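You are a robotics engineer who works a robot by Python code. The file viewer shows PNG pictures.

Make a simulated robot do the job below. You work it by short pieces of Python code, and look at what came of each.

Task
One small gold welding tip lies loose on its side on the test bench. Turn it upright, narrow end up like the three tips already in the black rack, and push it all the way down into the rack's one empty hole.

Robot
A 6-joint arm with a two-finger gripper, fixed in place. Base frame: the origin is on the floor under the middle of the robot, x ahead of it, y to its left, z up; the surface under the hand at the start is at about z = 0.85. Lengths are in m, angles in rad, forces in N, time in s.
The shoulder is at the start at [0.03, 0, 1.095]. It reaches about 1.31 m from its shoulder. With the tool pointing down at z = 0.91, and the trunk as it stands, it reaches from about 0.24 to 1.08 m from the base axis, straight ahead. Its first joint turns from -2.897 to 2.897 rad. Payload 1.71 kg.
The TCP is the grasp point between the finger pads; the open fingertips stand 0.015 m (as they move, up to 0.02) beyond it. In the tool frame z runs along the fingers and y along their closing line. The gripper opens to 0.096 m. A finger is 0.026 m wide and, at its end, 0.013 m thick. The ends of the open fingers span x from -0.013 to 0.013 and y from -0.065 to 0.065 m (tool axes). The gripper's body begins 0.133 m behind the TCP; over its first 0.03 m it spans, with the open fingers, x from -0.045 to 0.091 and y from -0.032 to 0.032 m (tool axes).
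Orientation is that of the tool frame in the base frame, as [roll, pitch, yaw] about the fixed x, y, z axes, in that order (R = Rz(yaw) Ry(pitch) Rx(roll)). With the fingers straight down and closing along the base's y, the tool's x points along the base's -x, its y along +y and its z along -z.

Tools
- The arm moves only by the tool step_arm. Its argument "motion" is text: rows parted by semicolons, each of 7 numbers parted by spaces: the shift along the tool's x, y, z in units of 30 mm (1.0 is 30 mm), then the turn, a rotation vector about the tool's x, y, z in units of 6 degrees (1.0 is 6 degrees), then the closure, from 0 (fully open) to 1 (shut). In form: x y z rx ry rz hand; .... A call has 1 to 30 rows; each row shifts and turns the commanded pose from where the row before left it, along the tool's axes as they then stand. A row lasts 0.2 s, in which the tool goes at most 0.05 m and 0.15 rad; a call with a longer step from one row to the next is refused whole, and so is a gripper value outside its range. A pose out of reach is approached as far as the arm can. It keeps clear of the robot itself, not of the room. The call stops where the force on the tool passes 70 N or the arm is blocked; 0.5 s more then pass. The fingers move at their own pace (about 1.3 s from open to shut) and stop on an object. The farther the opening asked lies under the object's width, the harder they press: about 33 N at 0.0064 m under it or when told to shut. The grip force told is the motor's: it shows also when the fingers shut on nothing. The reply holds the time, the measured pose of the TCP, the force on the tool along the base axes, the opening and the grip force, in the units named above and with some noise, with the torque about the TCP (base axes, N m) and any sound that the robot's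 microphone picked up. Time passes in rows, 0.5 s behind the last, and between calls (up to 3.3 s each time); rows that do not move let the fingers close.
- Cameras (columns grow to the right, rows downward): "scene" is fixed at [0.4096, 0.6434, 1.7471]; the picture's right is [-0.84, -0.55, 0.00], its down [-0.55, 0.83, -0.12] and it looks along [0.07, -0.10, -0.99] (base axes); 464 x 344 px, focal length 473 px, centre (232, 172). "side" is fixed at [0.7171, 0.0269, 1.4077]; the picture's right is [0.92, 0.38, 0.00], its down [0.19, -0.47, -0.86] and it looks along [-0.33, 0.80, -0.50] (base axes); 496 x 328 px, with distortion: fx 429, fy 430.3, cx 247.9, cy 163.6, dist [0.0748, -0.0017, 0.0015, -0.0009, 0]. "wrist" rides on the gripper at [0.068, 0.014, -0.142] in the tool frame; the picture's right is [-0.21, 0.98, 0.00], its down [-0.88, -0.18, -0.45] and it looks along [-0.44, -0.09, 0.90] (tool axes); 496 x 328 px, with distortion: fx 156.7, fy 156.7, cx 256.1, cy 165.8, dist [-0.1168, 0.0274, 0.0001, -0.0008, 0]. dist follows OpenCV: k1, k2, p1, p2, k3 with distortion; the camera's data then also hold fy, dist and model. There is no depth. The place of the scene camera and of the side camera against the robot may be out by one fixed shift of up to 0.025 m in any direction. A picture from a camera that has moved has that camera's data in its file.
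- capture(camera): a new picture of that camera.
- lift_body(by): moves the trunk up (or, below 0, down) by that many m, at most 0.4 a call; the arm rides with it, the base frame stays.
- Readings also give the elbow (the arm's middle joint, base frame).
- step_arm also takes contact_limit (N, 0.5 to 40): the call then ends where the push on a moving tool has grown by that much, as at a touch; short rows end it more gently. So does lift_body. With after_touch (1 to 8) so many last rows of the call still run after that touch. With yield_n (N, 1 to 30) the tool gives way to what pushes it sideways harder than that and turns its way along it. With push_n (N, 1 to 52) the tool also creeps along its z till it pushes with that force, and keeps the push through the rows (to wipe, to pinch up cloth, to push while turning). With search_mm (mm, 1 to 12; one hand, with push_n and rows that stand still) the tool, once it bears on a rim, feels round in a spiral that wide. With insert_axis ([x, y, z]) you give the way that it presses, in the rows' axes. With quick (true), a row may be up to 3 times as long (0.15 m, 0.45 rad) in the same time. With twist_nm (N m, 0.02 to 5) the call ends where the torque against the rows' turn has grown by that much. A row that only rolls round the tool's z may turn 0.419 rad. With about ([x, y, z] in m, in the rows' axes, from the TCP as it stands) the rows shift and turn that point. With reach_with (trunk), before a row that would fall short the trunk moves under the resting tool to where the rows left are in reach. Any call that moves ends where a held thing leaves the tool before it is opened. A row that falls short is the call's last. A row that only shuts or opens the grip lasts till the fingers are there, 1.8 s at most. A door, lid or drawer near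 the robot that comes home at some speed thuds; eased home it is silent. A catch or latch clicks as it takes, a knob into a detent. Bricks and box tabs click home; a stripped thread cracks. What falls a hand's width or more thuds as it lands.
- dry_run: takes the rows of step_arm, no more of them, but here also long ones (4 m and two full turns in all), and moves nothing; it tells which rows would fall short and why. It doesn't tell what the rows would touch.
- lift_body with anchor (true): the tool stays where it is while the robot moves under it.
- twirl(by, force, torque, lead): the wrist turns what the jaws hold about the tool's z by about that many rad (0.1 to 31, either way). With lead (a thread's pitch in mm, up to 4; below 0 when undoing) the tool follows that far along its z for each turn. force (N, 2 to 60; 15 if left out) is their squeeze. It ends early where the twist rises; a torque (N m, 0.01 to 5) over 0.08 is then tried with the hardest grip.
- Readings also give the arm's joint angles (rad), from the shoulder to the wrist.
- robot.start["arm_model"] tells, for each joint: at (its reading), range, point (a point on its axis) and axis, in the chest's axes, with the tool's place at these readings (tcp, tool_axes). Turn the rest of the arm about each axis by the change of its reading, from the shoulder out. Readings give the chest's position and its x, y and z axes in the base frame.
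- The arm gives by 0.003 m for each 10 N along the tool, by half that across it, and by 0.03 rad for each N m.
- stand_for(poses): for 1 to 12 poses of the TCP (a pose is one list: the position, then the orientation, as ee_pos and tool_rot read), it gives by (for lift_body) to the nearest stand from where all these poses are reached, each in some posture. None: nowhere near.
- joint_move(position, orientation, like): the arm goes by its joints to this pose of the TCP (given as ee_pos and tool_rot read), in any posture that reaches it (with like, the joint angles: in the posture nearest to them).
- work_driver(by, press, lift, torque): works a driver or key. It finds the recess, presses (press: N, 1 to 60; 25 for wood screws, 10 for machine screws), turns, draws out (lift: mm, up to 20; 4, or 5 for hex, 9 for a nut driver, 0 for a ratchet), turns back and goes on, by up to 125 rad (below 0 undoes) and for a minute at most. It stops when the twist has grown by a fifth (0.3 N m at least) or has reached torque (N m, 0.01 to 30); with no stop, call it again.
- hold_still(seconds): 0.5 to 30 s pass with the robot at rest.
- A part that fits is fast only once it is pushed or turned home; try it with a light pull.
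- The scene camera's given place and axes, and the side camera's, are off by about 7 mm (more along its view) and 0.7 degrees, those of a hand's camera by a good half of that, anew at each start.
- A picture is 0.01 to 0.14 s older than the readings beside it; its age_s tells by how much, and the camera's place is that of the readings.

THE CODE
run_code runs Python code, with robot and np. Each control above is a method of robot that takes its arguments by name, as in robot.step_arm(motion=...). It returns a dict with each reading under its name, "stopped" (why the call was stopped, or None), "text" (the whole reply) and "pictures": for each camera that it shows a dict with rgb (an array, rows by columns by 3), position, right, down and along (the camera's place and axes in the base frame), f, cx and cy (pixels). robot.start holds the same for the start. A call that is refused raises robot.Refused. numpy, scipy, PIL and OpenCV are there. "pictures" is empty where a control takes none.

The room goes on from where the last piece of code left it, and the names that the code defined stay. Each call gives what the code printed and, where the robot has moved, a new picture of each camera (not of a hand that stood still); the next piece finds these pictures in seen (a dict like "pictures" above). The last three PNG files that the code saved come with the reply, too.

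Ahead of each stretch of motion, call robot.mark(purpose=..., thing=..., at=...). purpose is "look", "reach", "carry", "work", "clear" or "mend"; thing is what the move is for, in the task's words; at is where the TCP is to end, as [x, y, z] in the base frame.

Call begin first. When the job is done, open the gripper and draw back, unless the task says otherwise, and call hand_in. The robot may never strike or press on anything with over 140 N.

Request:
begin()

```text
The code runs in /workdir/runs/start0.
time: 0.0
ee_pos: [0.3682, 0.4966, 1.1127]
tool_rot: [3.14, 0.0, -3.141]
wrist_force: [0.7, 0.4, 0.5]
torque: [0.01, 0.01, 0.01]
finger_gap: 0.0959
gripper_force: 0.1
joint angles: [-1.0, 0.166, 0.0, 2.063, -0.012, 1.56, 1.0]
elbow: [0.0739, 0.068, 1.5884]
trunk travel left (down, up): [-0.262, 0.128]
chest position: [0.016, 0.0009, 1.0952]
chest axes: [[0.9999, 0.0004, -0.0156], [-0.0004, 1.0, -0.0001], [0.0156, 0.0001, 0.9999]]
at 0 s; pictures: scene, wrist, side
```

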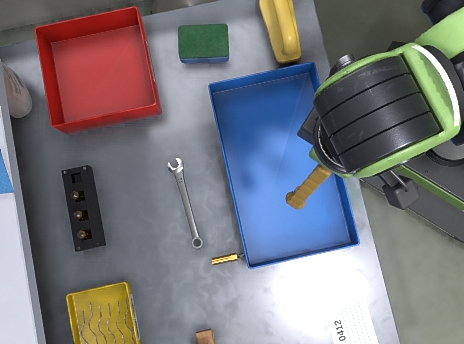

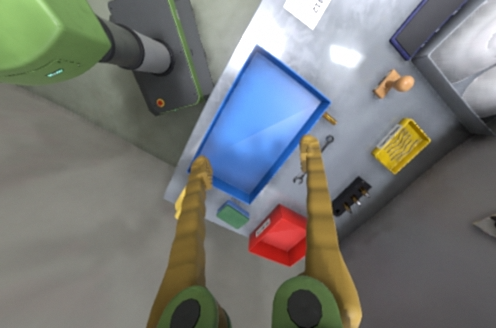

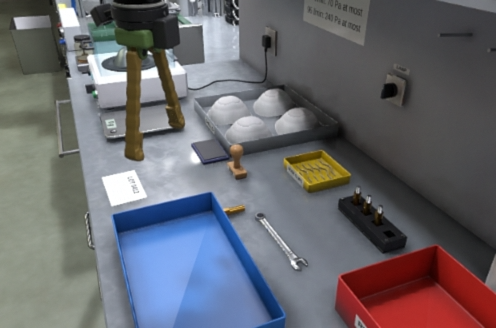

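```python
import cv2
from PIL import Image
s=robot.start
print({k:v for k,v in s.items() if k not in('pictures',)})
for k,p in s['pictures'].items():
    print(k,{a:b for a,b in p.items() if a!='rgb'})
def crop(p,box,sc,name):
    im=p['rgb'] if isinstance(p,dict) else p
    x0,y0,x1,y1=box
    c=cv2.resize(np.ascontiguousarray(im[y0:y1,x0:x1]),None,fx=sc,fy=sc,interpolation=cv2.INTER_CUBIC)
    Image.fromarray(np.clip(c,0,255).astype(np.uint8)).save(name)
crop(s['pictures']['scene'],(40,140,280,300),5,'a.png')
crop(s['pictures']['side'],(200,160,420,290),5,'b.png')
crop(s['pictures']['wrist'],(270,80,420,240),6,'c.png')
```

```text
{'stopped': None, 'text': 'time: 0.0\nee_pos: [0.3682, 0.4966, 1.1127]\ntool_rot: [3.14, 0.0, -3.141]\nwrist_force: [0.7, 0.4, 0.5]\ntorque: [0.01, 0.01, 0.01]\nfinger_gap: 0.0959\ngripper_force: 0.1\njoint angles: [-1.0, 0.166, 0.0, 2.063, -0.012, 1.56, 1.0]\nelbow: [0.0739, 0.068, 1.5884]\ntrunk travel left (down, up): [-0.262, 0.128]\nchest position: [0.016, 0.0009, 1.0952]\nchest axes: [[0.9999, 0.0004, -0.0156], [-0.0004, 1.0, -0.0001], [0.0156, 0.0001, 0.9999]]', 'time': 0.0, 'ee_pos': [0.3682, 0.4966, 1.1127], 'tool_rot': [3.14, 0.0, -3.141], 'wrist_force': [0.7, 0.4, 0.5], 'torque': [0.01, 0.01, 0.01], 'finger_gap': 0.0959, 'gripper_force': 0.1, 'joint angles': [-1.0, 0.166, 0.0, 2.063, -0.012, 1.56, 1.0], 'elbow': [0.0739, 0.068, 1.5884], 'trunk travel left (down, up)': [-0.262, 0.128], 'chest position': [0.016, 0.0009, 1.0952], 'chest axes': [[0.9999, 0.0004, -0.0156], [-0.0004, 1.0, -0.0001], [0.0156, 0.0001, 0.9999]], 'arm_model': {'at': [-1.0006, 0.16546, 0.0, 2.06263, -0.01257, 1.55998, 1.00077], 'range': [[-2.86234, 2.86234], [-0.90757, 1.46608], [0.0, 0.0], [0.48869, 2.9147], [-2.86234, 2.86234], [-2.00713, 2.00713], [-3.00197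, 3.00197]], 'point': [[0.0157, -0.0001, -0.1774], [0.0129, -0.0001, 0.0006], [0.0239, 0.0207, 0.1485], [0.0496, 0.0691, 0.4936], [0.2722, 0.411, 0.2795], [0.3262, 0.4952, 0.2804], [0.3283, 0.4954, 0.2154]], 'axis': [[0.0156, 0.0001, -0.9999], [0.0, 0.0, 0.0], [0.0, 0.0, 0.0], [0.0, 0.0, 0.0], [0.5397, 0.8418, 0.0085], [-0.8415, 0.5397, -0.0257], [0.032, 0.0023, -0.9995]], 'slides': [False, False, False, False, False, False, False], 'tcp': [0.3342, 0.4958, 0.0285], 'tool_axes': [[-0.9995, 0.0001, -0.032], [0.0, 1.0, 0.0023], [0.032, 0.0023, -0.9995]]}}
scene {'position': array([0.4096, 0.6434, 1.7471]), 'right': array([-0.8357, -0.5492,  0.    ]), 'down': array([-0.545 ,  0.8292, -0.1243]), 'along': array([ 0.0683, -0.1039, -0.9922]), 'f': 472.6, 'cx': 232.0, 'cy': 172.0, 'age_s': 0.053}
wrist {'position': array([0.3012, 0.5108, 1.2533]), 'right': array([0.2053, 0.9787, 0.0026]), 'down': array([ 0.8758, -0.1848,  0.446 ]), 'along': array([ 0.437 , -0.0893, -0.895 ]), 'f': 156.7, 'cx': 256.1, 'cy': 165.8, 'fy': 156.7, 'dist': array([-1.168e-01,  2.740e-02,  1.000e-04, -8.000e-04,  0.000e+00]), 'model': 'radial', 'age_s': 0.043}
side {'position': array([0.7171, 0.0269, 1.4077]), 'right': array([0.923 , 0.3848, 0.    ]), 'down': array([ 0.1942, -0.4658, -0.8633]), 'along': array([-0.3322,  0.7969, -0.5046]), 'f': 429.0, 'cx': 247.9, 'cy': 163.6, 'fy': 430.3, 'dist': array([ 0.0748, -0.0017,  0.0015, -0.0009,  0.    ]), 'model': 'radial', 'age_s': 0.051}
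at 0 s; pictures: a.png, b.png, c.png
```

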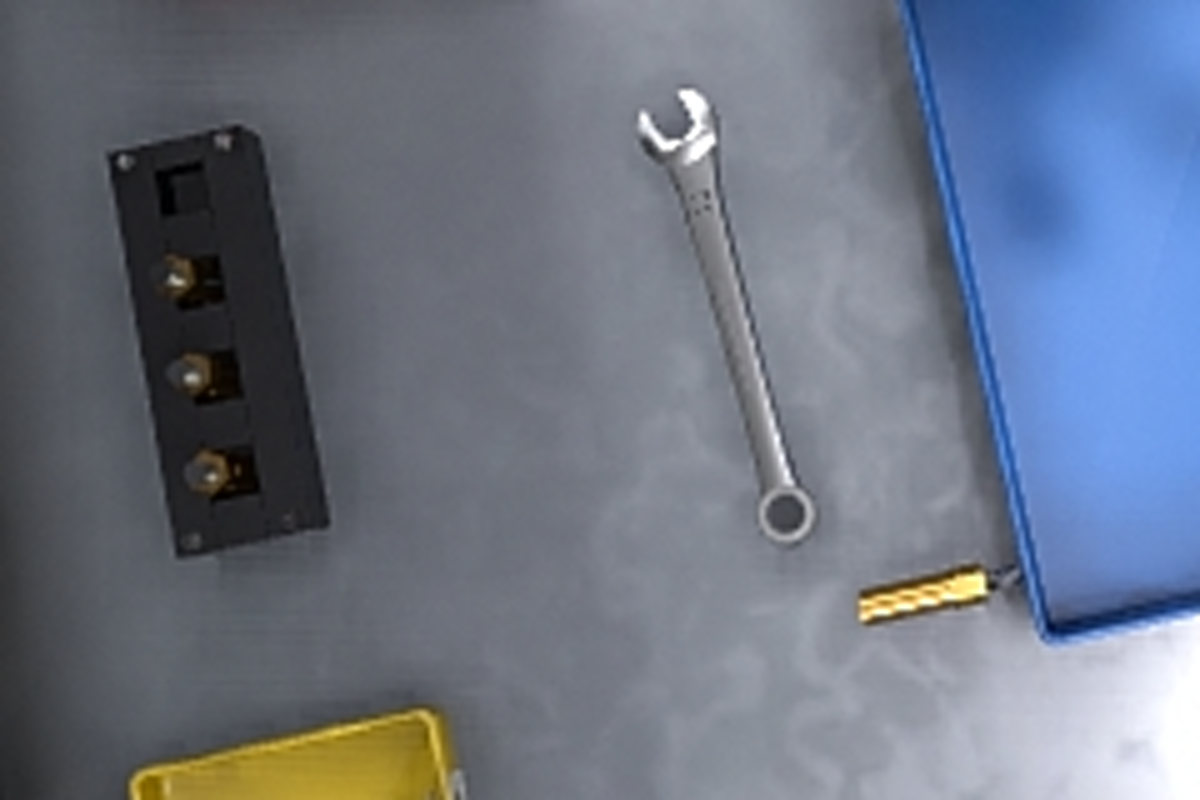

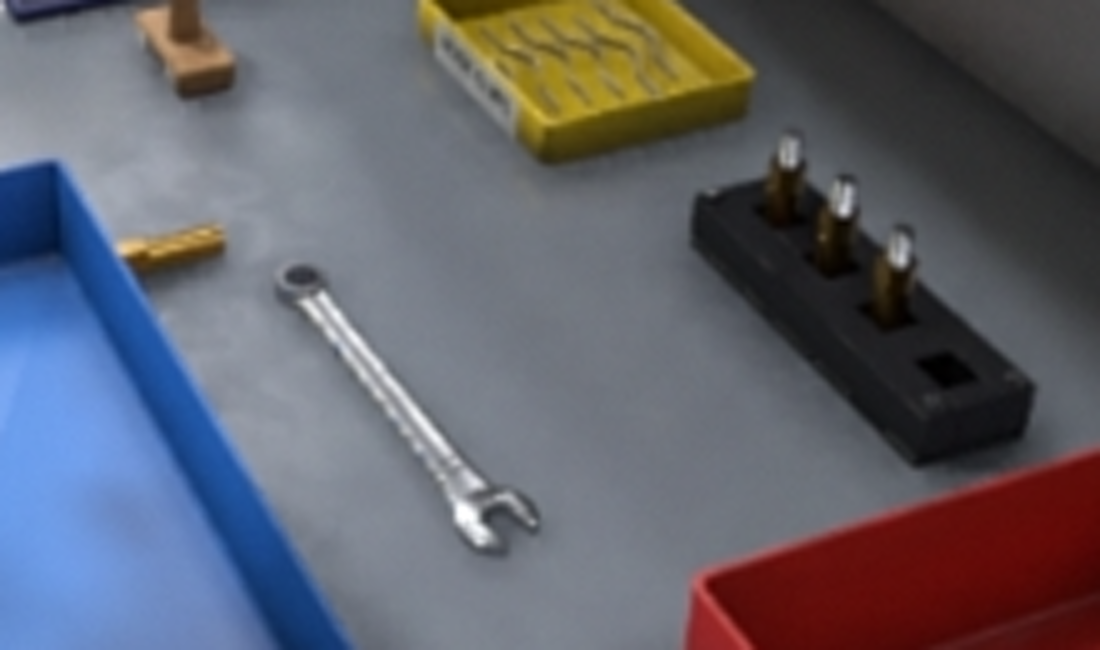

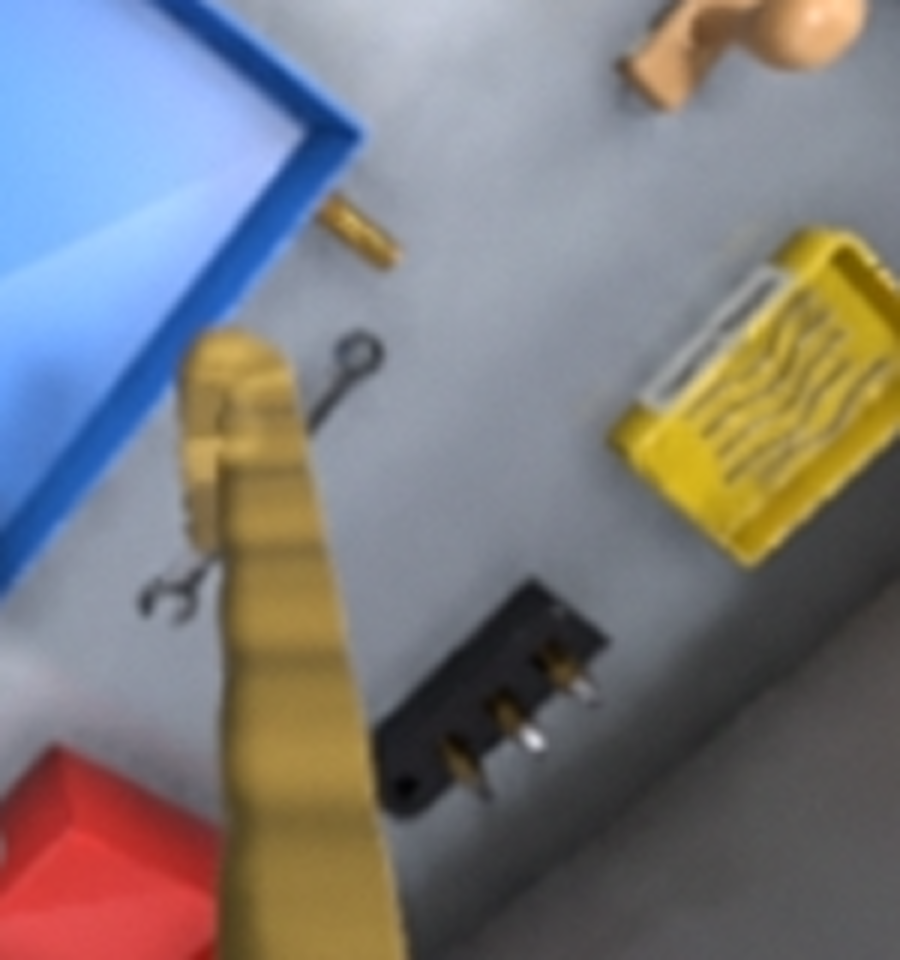

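```python
from scipy.spatial.transform import Rotation as Ro
def cap(cam,n=8):
    L=[robot.capture(camera=cam) for i in range(n)]
    p=dict(L[-1]['pictures'][cam]); p['rgb']=np.mean([l['pictures'][cam]['rgb'].astype(np.float32) for l in L],0)
    for k in ('position','right','down','along'): p[k]=np.mean([l['pictures'][cam][k] for l in L],0)
    return p
def Kd(p):
    return np.array([[p['f'],0,p['cx']],[0,p.get('fy',p['f']),p['cy']],[0,0,1.]]), np.array(p.get('dist',np.zeros(5)),float)
def ray(p,uv):
    K,d=Kd(p)
    n=cv2.undistortPointsIter(np.array([[uv]],float),K,d,None,None,(3,100,1e-9))[0,0]
    v=n[0]*p['right']+n[1]*p['down']+p['along']
    return np.array(p['position']),v/np.linalg.norm(v)
def onz(p,uv,z):
    o,v=ray(p,uv); return o+v*(z-o[2])/v[2]
def proj(p,X):
    K,d=Kd(p); X=np.atleast_2d(X)
    C=(X-p['position'])@np.array([p['right'],p['down'],p['along']]).T
    return cv2.projectPoints(C,np.zeros(3),np.zeros(3),K,d)[0][:,0]
def tri(*a):
    A=np.zeros((3,3));b=np.zeros(3);rs=[ray(p,uv) for p,uv in a]
    for o,v in rs:
        M=np.eye(3)-np.outer(v,v);A+=M;b+=M@o
    X=np.linalg.solve(A,b)
    return X,[np.linalg.norm(np.cross(X-o,v)) for o,v in rs]
np.set_printoptions(precision=4,suppress=True)
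r=robot.capture(camera='scene'); print(r['text'], r.keys())
S0=cap('scene');D0=cap('side');W0=cap('wrist')
def crop(p,box,sc,name,g=1.0,pts=None):
    im=p['rgb'] if isinstance(p,dict) else p
    x0,y0,x1,y1=box
    c=cv2.resize(np.ascontiguousarray(im[y0:y1,x0:x1]).astype(np.float32),None,fx=sc,fy=sc,interpolation=cv2.INTER_CUBIC)
    c=(255*(np.clip(c,0,255)/255)**g).astype(np.uint8)
    if pts is not None:
        for u,v in pts:
            cv2.circle(c,(int(round((u+.5-x0)*sc-.5)),int(round((v+.5-y0)*sc-.5))),2,(255,0,0),-1)
    Image.fromarray(c).save(name)
crop(S0,(195,235,265,280),16,'a.png')
crop(S0,(50,155,120,260),10,'b.png',0.5)
crop(D0,(330,178,415,258),12,'c.png',0.5)
print(robot.capture(camera='scene')['text'])
```

```text
taken dict_keys(['stopped', 'text', 'taken', 'pictures'])
taken
at 0 s; pictures: a.png, b.png, c.png
```

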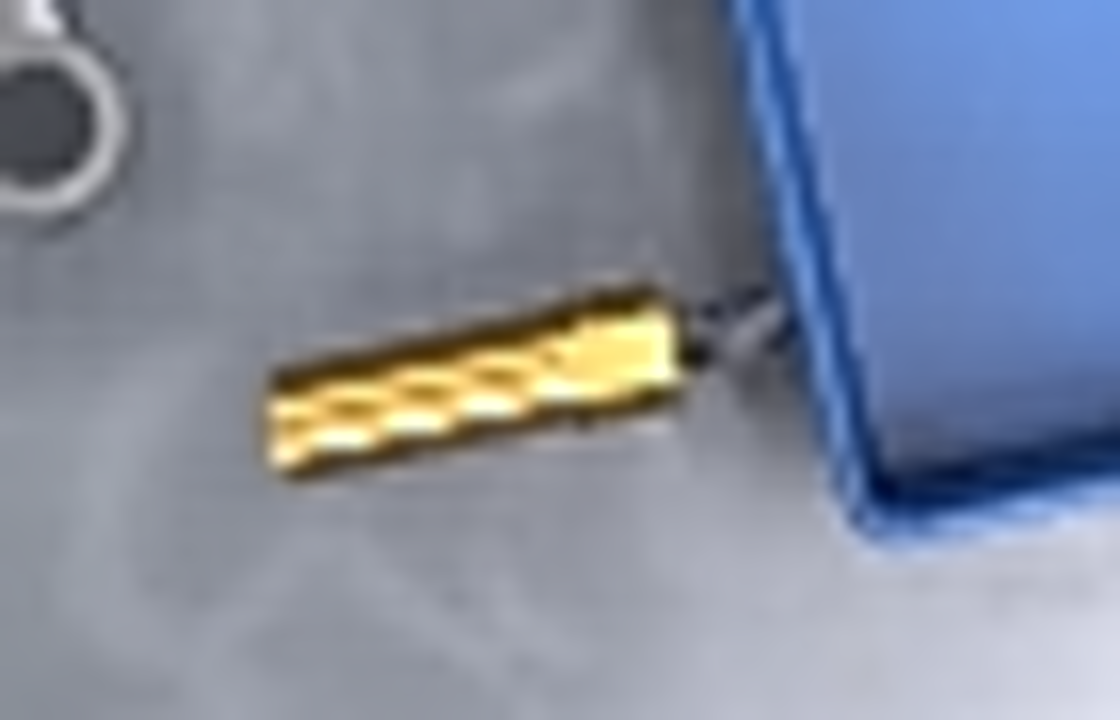

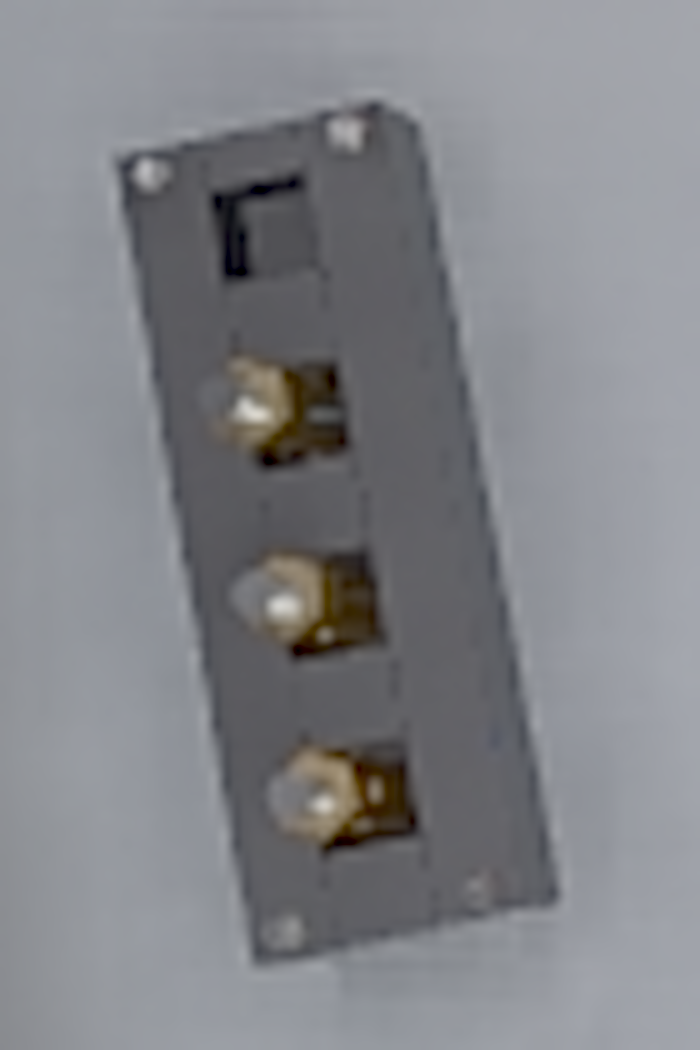

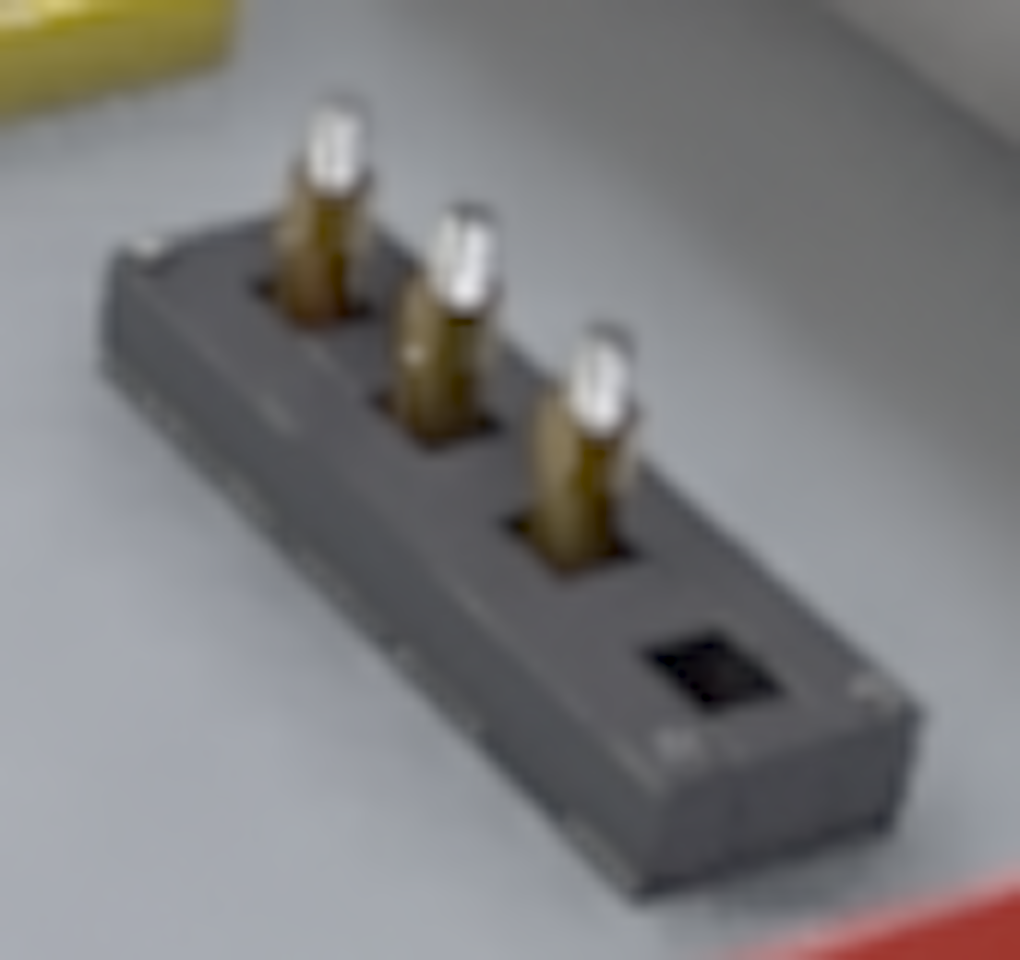

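```python
def uv(box,sc,X,Y): return (box[0]+(X+.5)/sc-.5, box[1]+(Y+.5)/sc-.5)
sa=lambda X,Y:uv((195,235),16,X,Y)
sb=lambda X,Y:uv((50,155),10,X,Y)
dc=lambda X,Y:uv((330,178),12,X,Y)
s5=lambda X,Y:uv((40,140),5,X,Y)
d5=lambda X,Y:uv((200,160),5,X,Y)
w6=lambda X,Y:uv((270,80),6,X,Y)
F={'hole':(sb(265,228),dc(712,670),w6(404,787)),
'scrA':(sb(148,172),dc(877,692),None),'scrB':(sb(346,131),dc(680,745),None),'scrD':(sb(480,890),dc(143,247),None),
'ring':(s5(787,514),d5(301,279),w6(360,353)),
'tipend':(sa(275,428),d5(224,238),w6(395,258)),
'traycorner':(s5(1047,638),d5(57,162),w6(364,132)),
'top1':(sb(222,402),dc(606,340),w6(488,796)),'top2':(sb(255,597),dc(468,218),w6(540,748)),'top3':(sb(292,795),dc(340,112),w6(593,700)),
'ycorner':(s5(433,712),d5(545,125),w6(614,437)),
}
for k,(a,b,c) in F.items():
    X,e=tri((S0,a),(D0,b))
    print(k,X,np.array(e), 'SW',tri((S0,a),(W0,c)) if c else '', 'DW',tri((D0,b),(W0,c))[0] if c else '')
for k in ('ring','tipend'):
    print(k,[onz(p,u,0.855) for p,u in zip((S0,D0,W0),F[k])])
crop(S0,(0,0,464,344),3,'a.png',0.8);crop(D0,(0,0,496,328),3,'b.png',0.7);crop(W0,(0,0,496,328),3,'c.png',0.7)
```

```text
hole [0.7112 0.7209 0.878 ] [0.0059 0.0059] SW (array([0.7151, 0.7144, 0.8605]), [np.float64(0.007473001963120213), np.float64(0.00747300196312004)]) DW [0.7123 0.7085 0.8787]
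scrA [0.7353 0.7242 0.8789] [0.006 0.006] SW  DW 
scrB [0.7087 0.6978 0.8799] [0.0061 0.0061] SW  DW 
scrD [0.6061 0.7975 0.8813] [0.0051 0.0051] SW  DW 
ring [0.4578 0.6985 0.8618] [0.0058 0.0058] SW (array([0.4583, 0.6934, 0.837 ]), [np.float64(0.006283141692847187), np.float64(0.006283141692847032)]) DW [0.4603 0.686  0.8641]
tipend [0.4164 0.7125 0.8618] [0.0063 0.0063] SW (array([0.4153, 0.7081, 0.8405]), [np.float64(0.005739820864377809), np.float64(0.005739820864377937)]) DW [0.4199 0.7014 0.864 ]
traycorner [0.355  0.6817 0.9046] [0.0053 0.0053] SW (array([0.353 , 0.6779, 0.8782]), [np.float64(0.005128948148593335), np.float64(0.005128948148593351)]) DW [0.3591 0.6692 0.9081]
top1 [0.6861 0.7467 0.9173] [0.0058 0.0058] SW (array([0.6898, 0.7405, 0.9013]), [np.float64(0.007792297858067559), np.float64(0.007792297858067676)]) DW [0.688  0.7337 0.9181]
top2 [0.6607 0.7712 0.9185] [0.0057 0.0057] SW (array([0.6652, 0.7666, 0.8992]), [np.float64(0.007292779089928928), np.float64(0.007292779089928872)]) DW [0.6626 0.7588 0.9179]
top3 [0.6354 0.7958 0.9181] [0.0058 0.0058] SW (array([0.6396, 0.7917, 0.899 ]), [np.float64(0.007450894988329933), np.float64(0.007450894988330149)]) DW [0.6379 0.783  0.9177]
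ycorner [0.5251 0.8264 0.8777] [0.0064 0.0064] SW (array([0.5292, 0.829 , 0.8348]), [np.float64(0.006143833707145281), np.float64(0.006143833707145255)]) DW [0.5255 0.8125 0.8733]
ring [array([0.4529, 0.6966, 0.855 ]), array([0.4597, 0.7097, 0.855 ]), array([0.456 , 0.6815, 0.855 ])]
tipend [array([0.4107, 0.7104, 0.855 ]), array([0.4183, 0.724 , 0.855 ]), array([0.4157, 0.6978, 0.855 ])]
at 0 s; pictures: a.png, b.png, c.png
```

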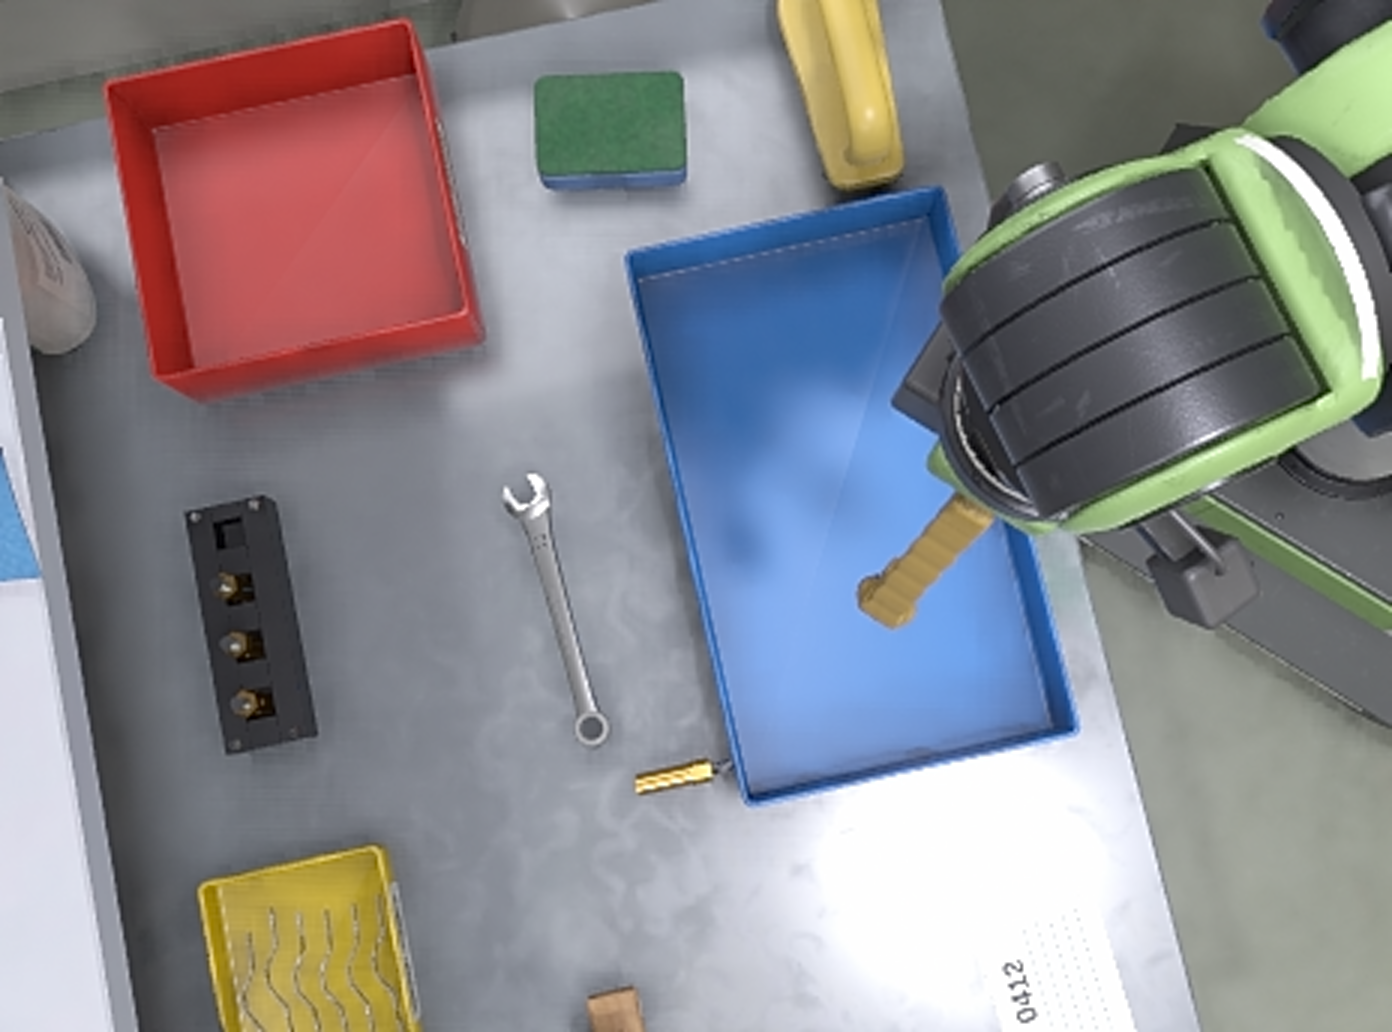

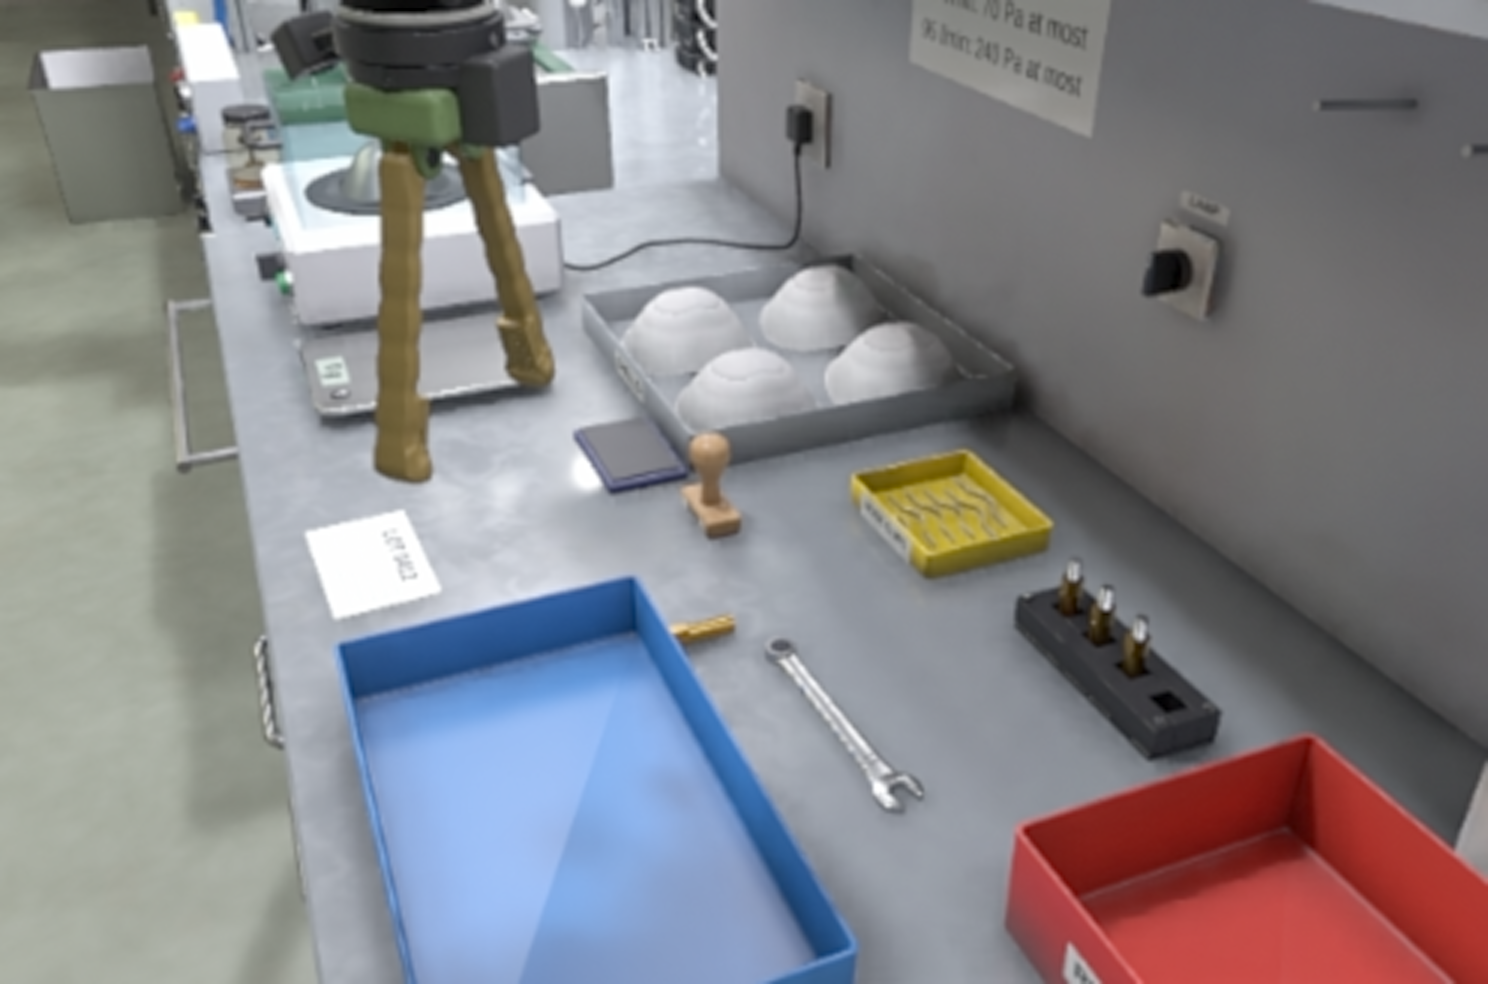

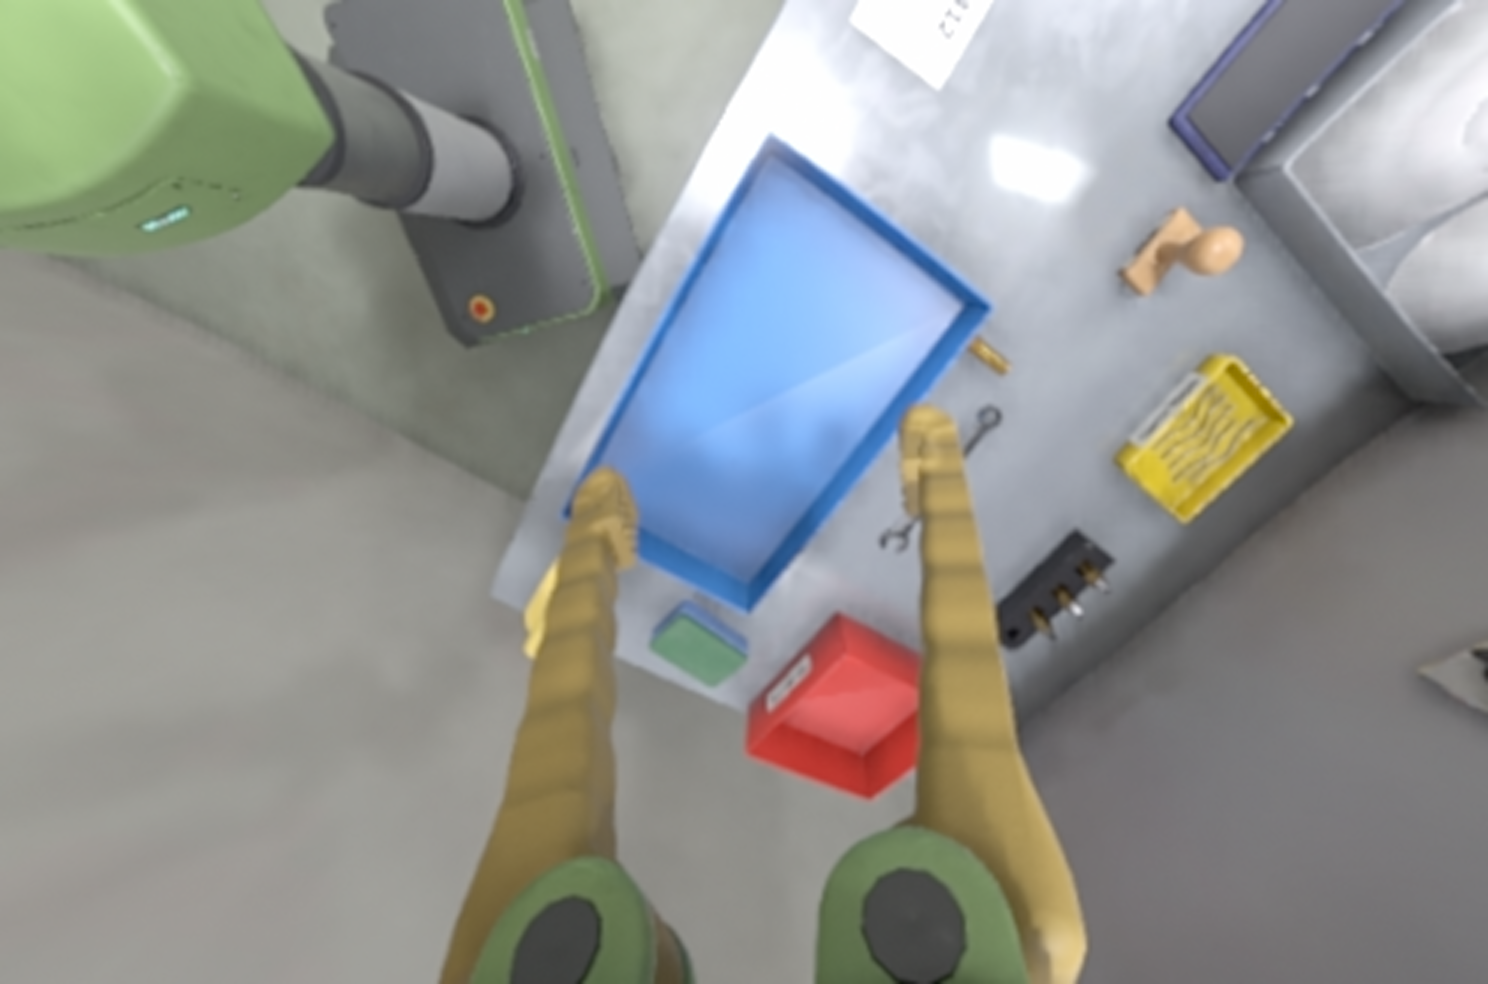

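```python
crop(D0,(85,0,205,170),7,'a.png',0.7)
crop(S0,(275,140,365,225),12,'b.png',0.8)
crop(W0,(175,120,335,205),8,'c.png',0.9)
```

```text
at 0 s; pictures: a.png, b.png, c.png
```

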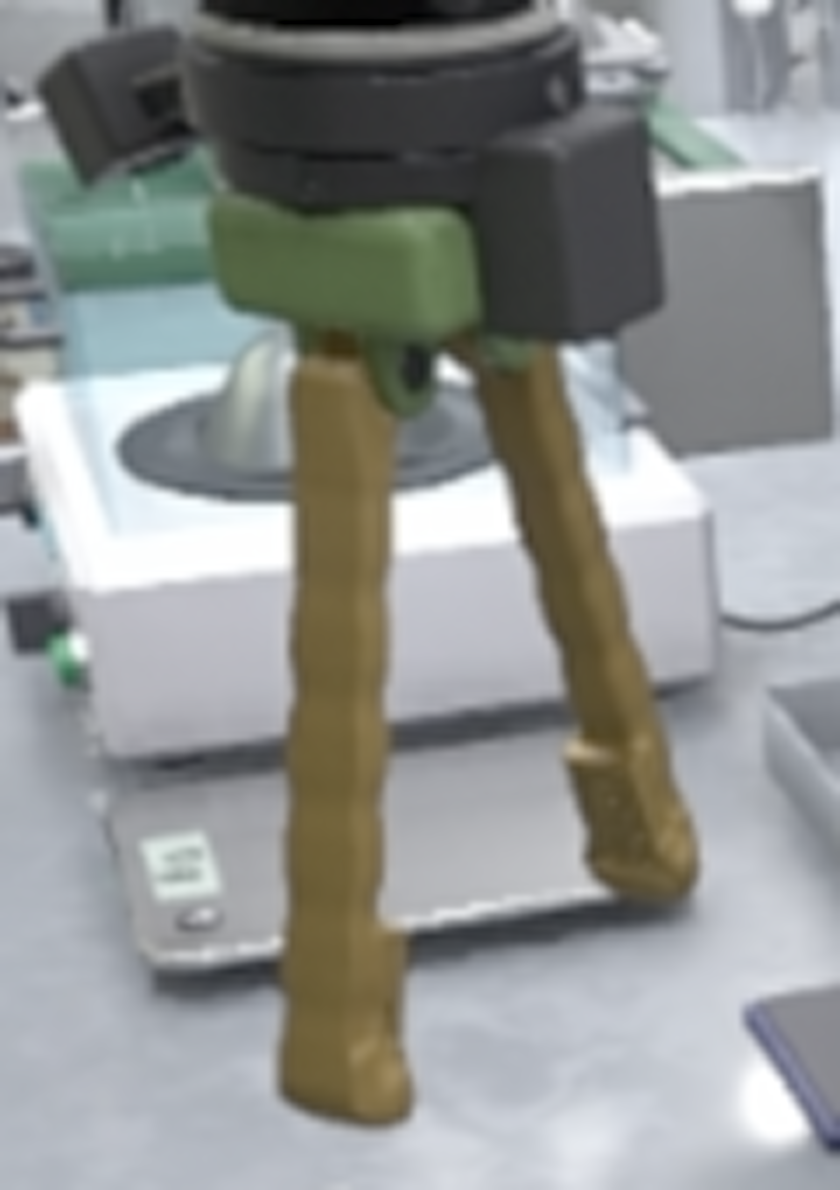

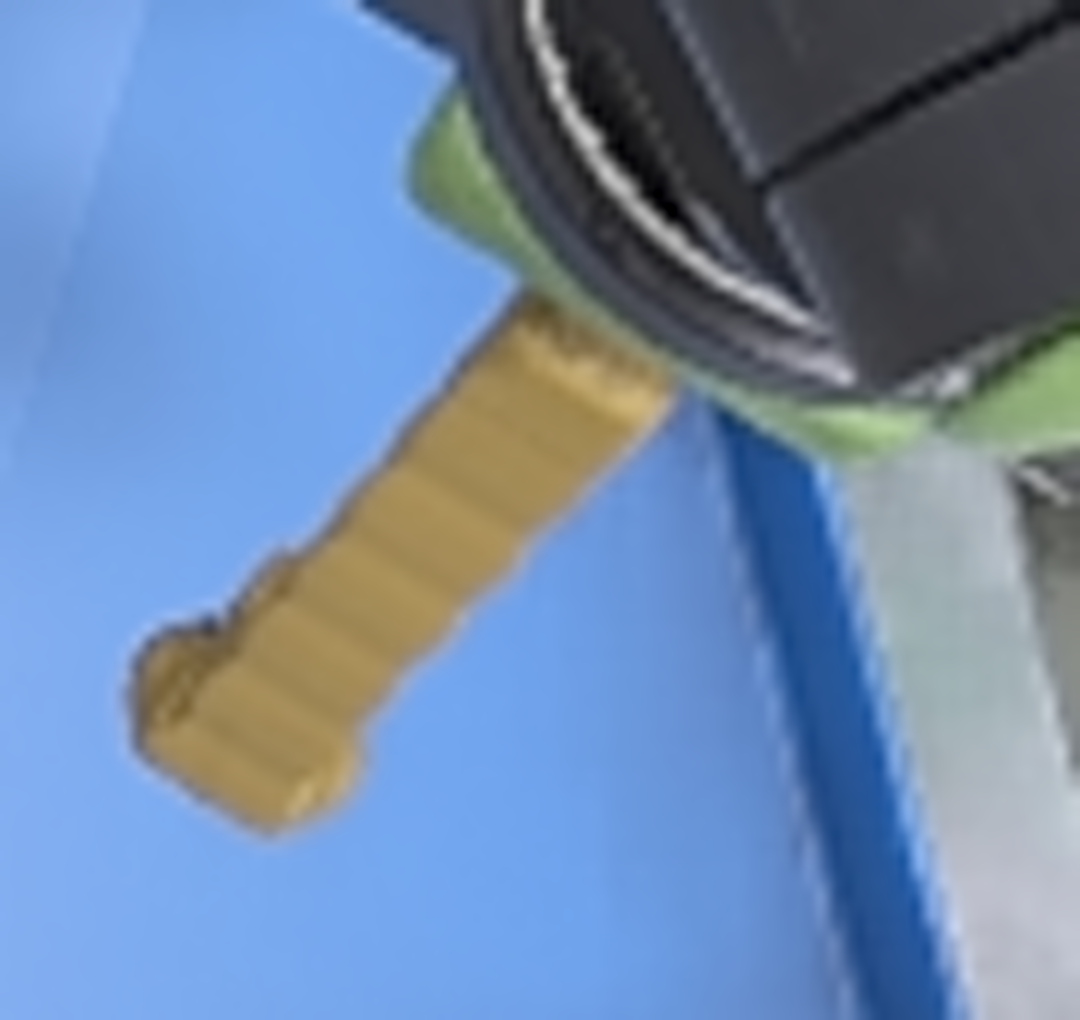

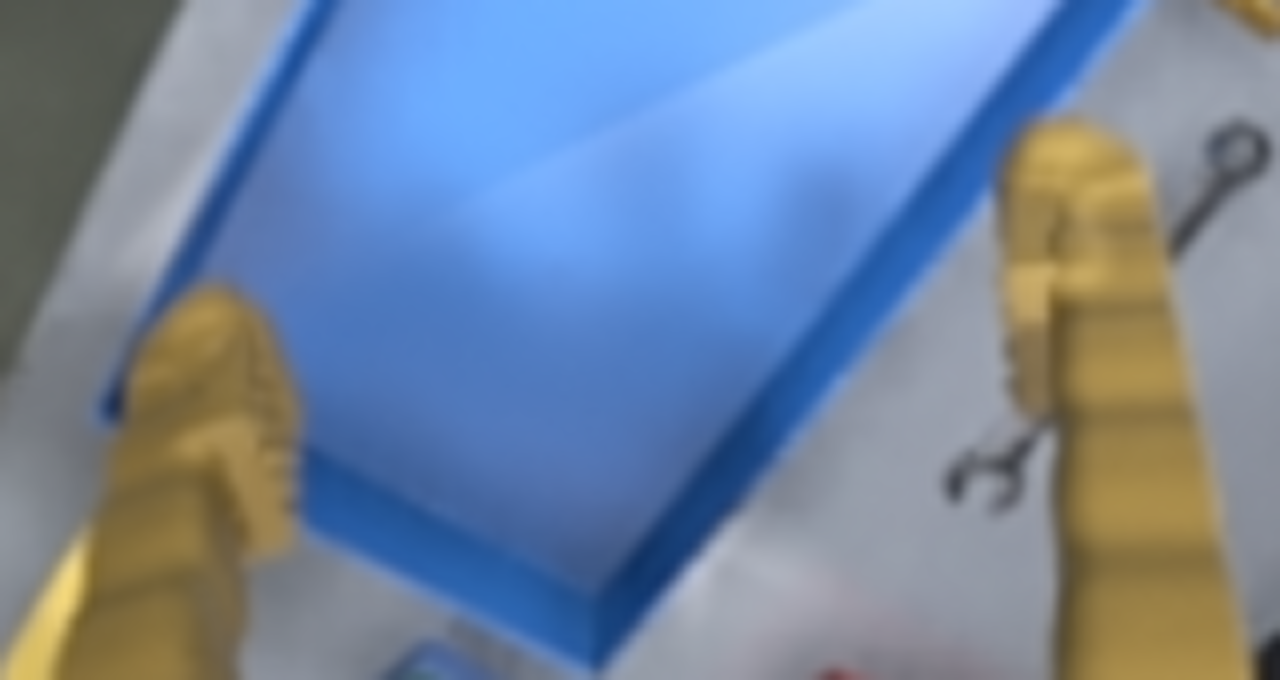

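```python
f3=lambda X,Y:uv((0,0),3,X,Y)
OBS={'S':{},'D':{},'W0':{}}
for k,(a,b,c) in F.items():
    OBS['S'][k]=a;OBS['D'][k]=b
    if c: OBS['W0'][k]=c
for k,(a,b,c) in {'tray2':((1078,731),(338,646),(771,134)),'tray3':((627,256),(855,948),(750,611)),'tray4':((943,187),None,(563,514)),
 'red1':((470,313),(1019,828),(838,650)),'red2':((158,379),(1310,738),None),'red3':((410,21),None,(746,752)),'red4':((107,83),None,(872,798)),
 'y2':((200,887),(1052,523),(1186,521)),'y3':(None,(966,452),(1292,421)),'y4':(None,(853,477),(1228,354)),
 'paper':(None,(440,592),(940,89)),'paper2':(None,(336,618),(850,19)),'ball':(None,(709,452),(1218,250)),'jaw':((527,503),(893,793),(897,538))}.items():
    for n,q in zip(('S','D','W0'),(a,b,c)):
        if q: OBS[n][k]=f3(*q)
del OBS['W0']['red1']
def mont(p,o,name,R=9,sc=12,g=0.7,cols=6):
    T=[]
    for k,(u,v) in o.items():
        n=2*R*sc
        M=np.array([[1/sc,0,u-R],[0,1/sc,v-R]])
        c=cv2.warpAffine(p['rgb'].astype(np.float32),M,(n,n),flags=cv2.INTER_CUBIC|cv2.WARP_INVERSE_MAP)
        c=(255*(np.clip(c,0,255)/255)**g).astype(np.uint8)
        cv2.drawMarker(c,(n//2,n//2),(0,255,0),cv2.MARKER_CROSS,12,1);cv2.putText(c,k,(3,14),0,0.5,(255,0,255),1)
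        T.append(c)
    while len(T)%cols:T.append(T[0]*0)
    Image.fromarray(np.vstack([np.hstack(T[i:i+cols]) for i in range(0,len(T),cols)])).save(name)
mont(S0,OBS['S'],'a.png');mont(D0,OBS['D'],'b.png');mont(W0,OBS['W0'],'c.png')
```

```text
at 0 s; pictures: a.png, b.png, c.png
```

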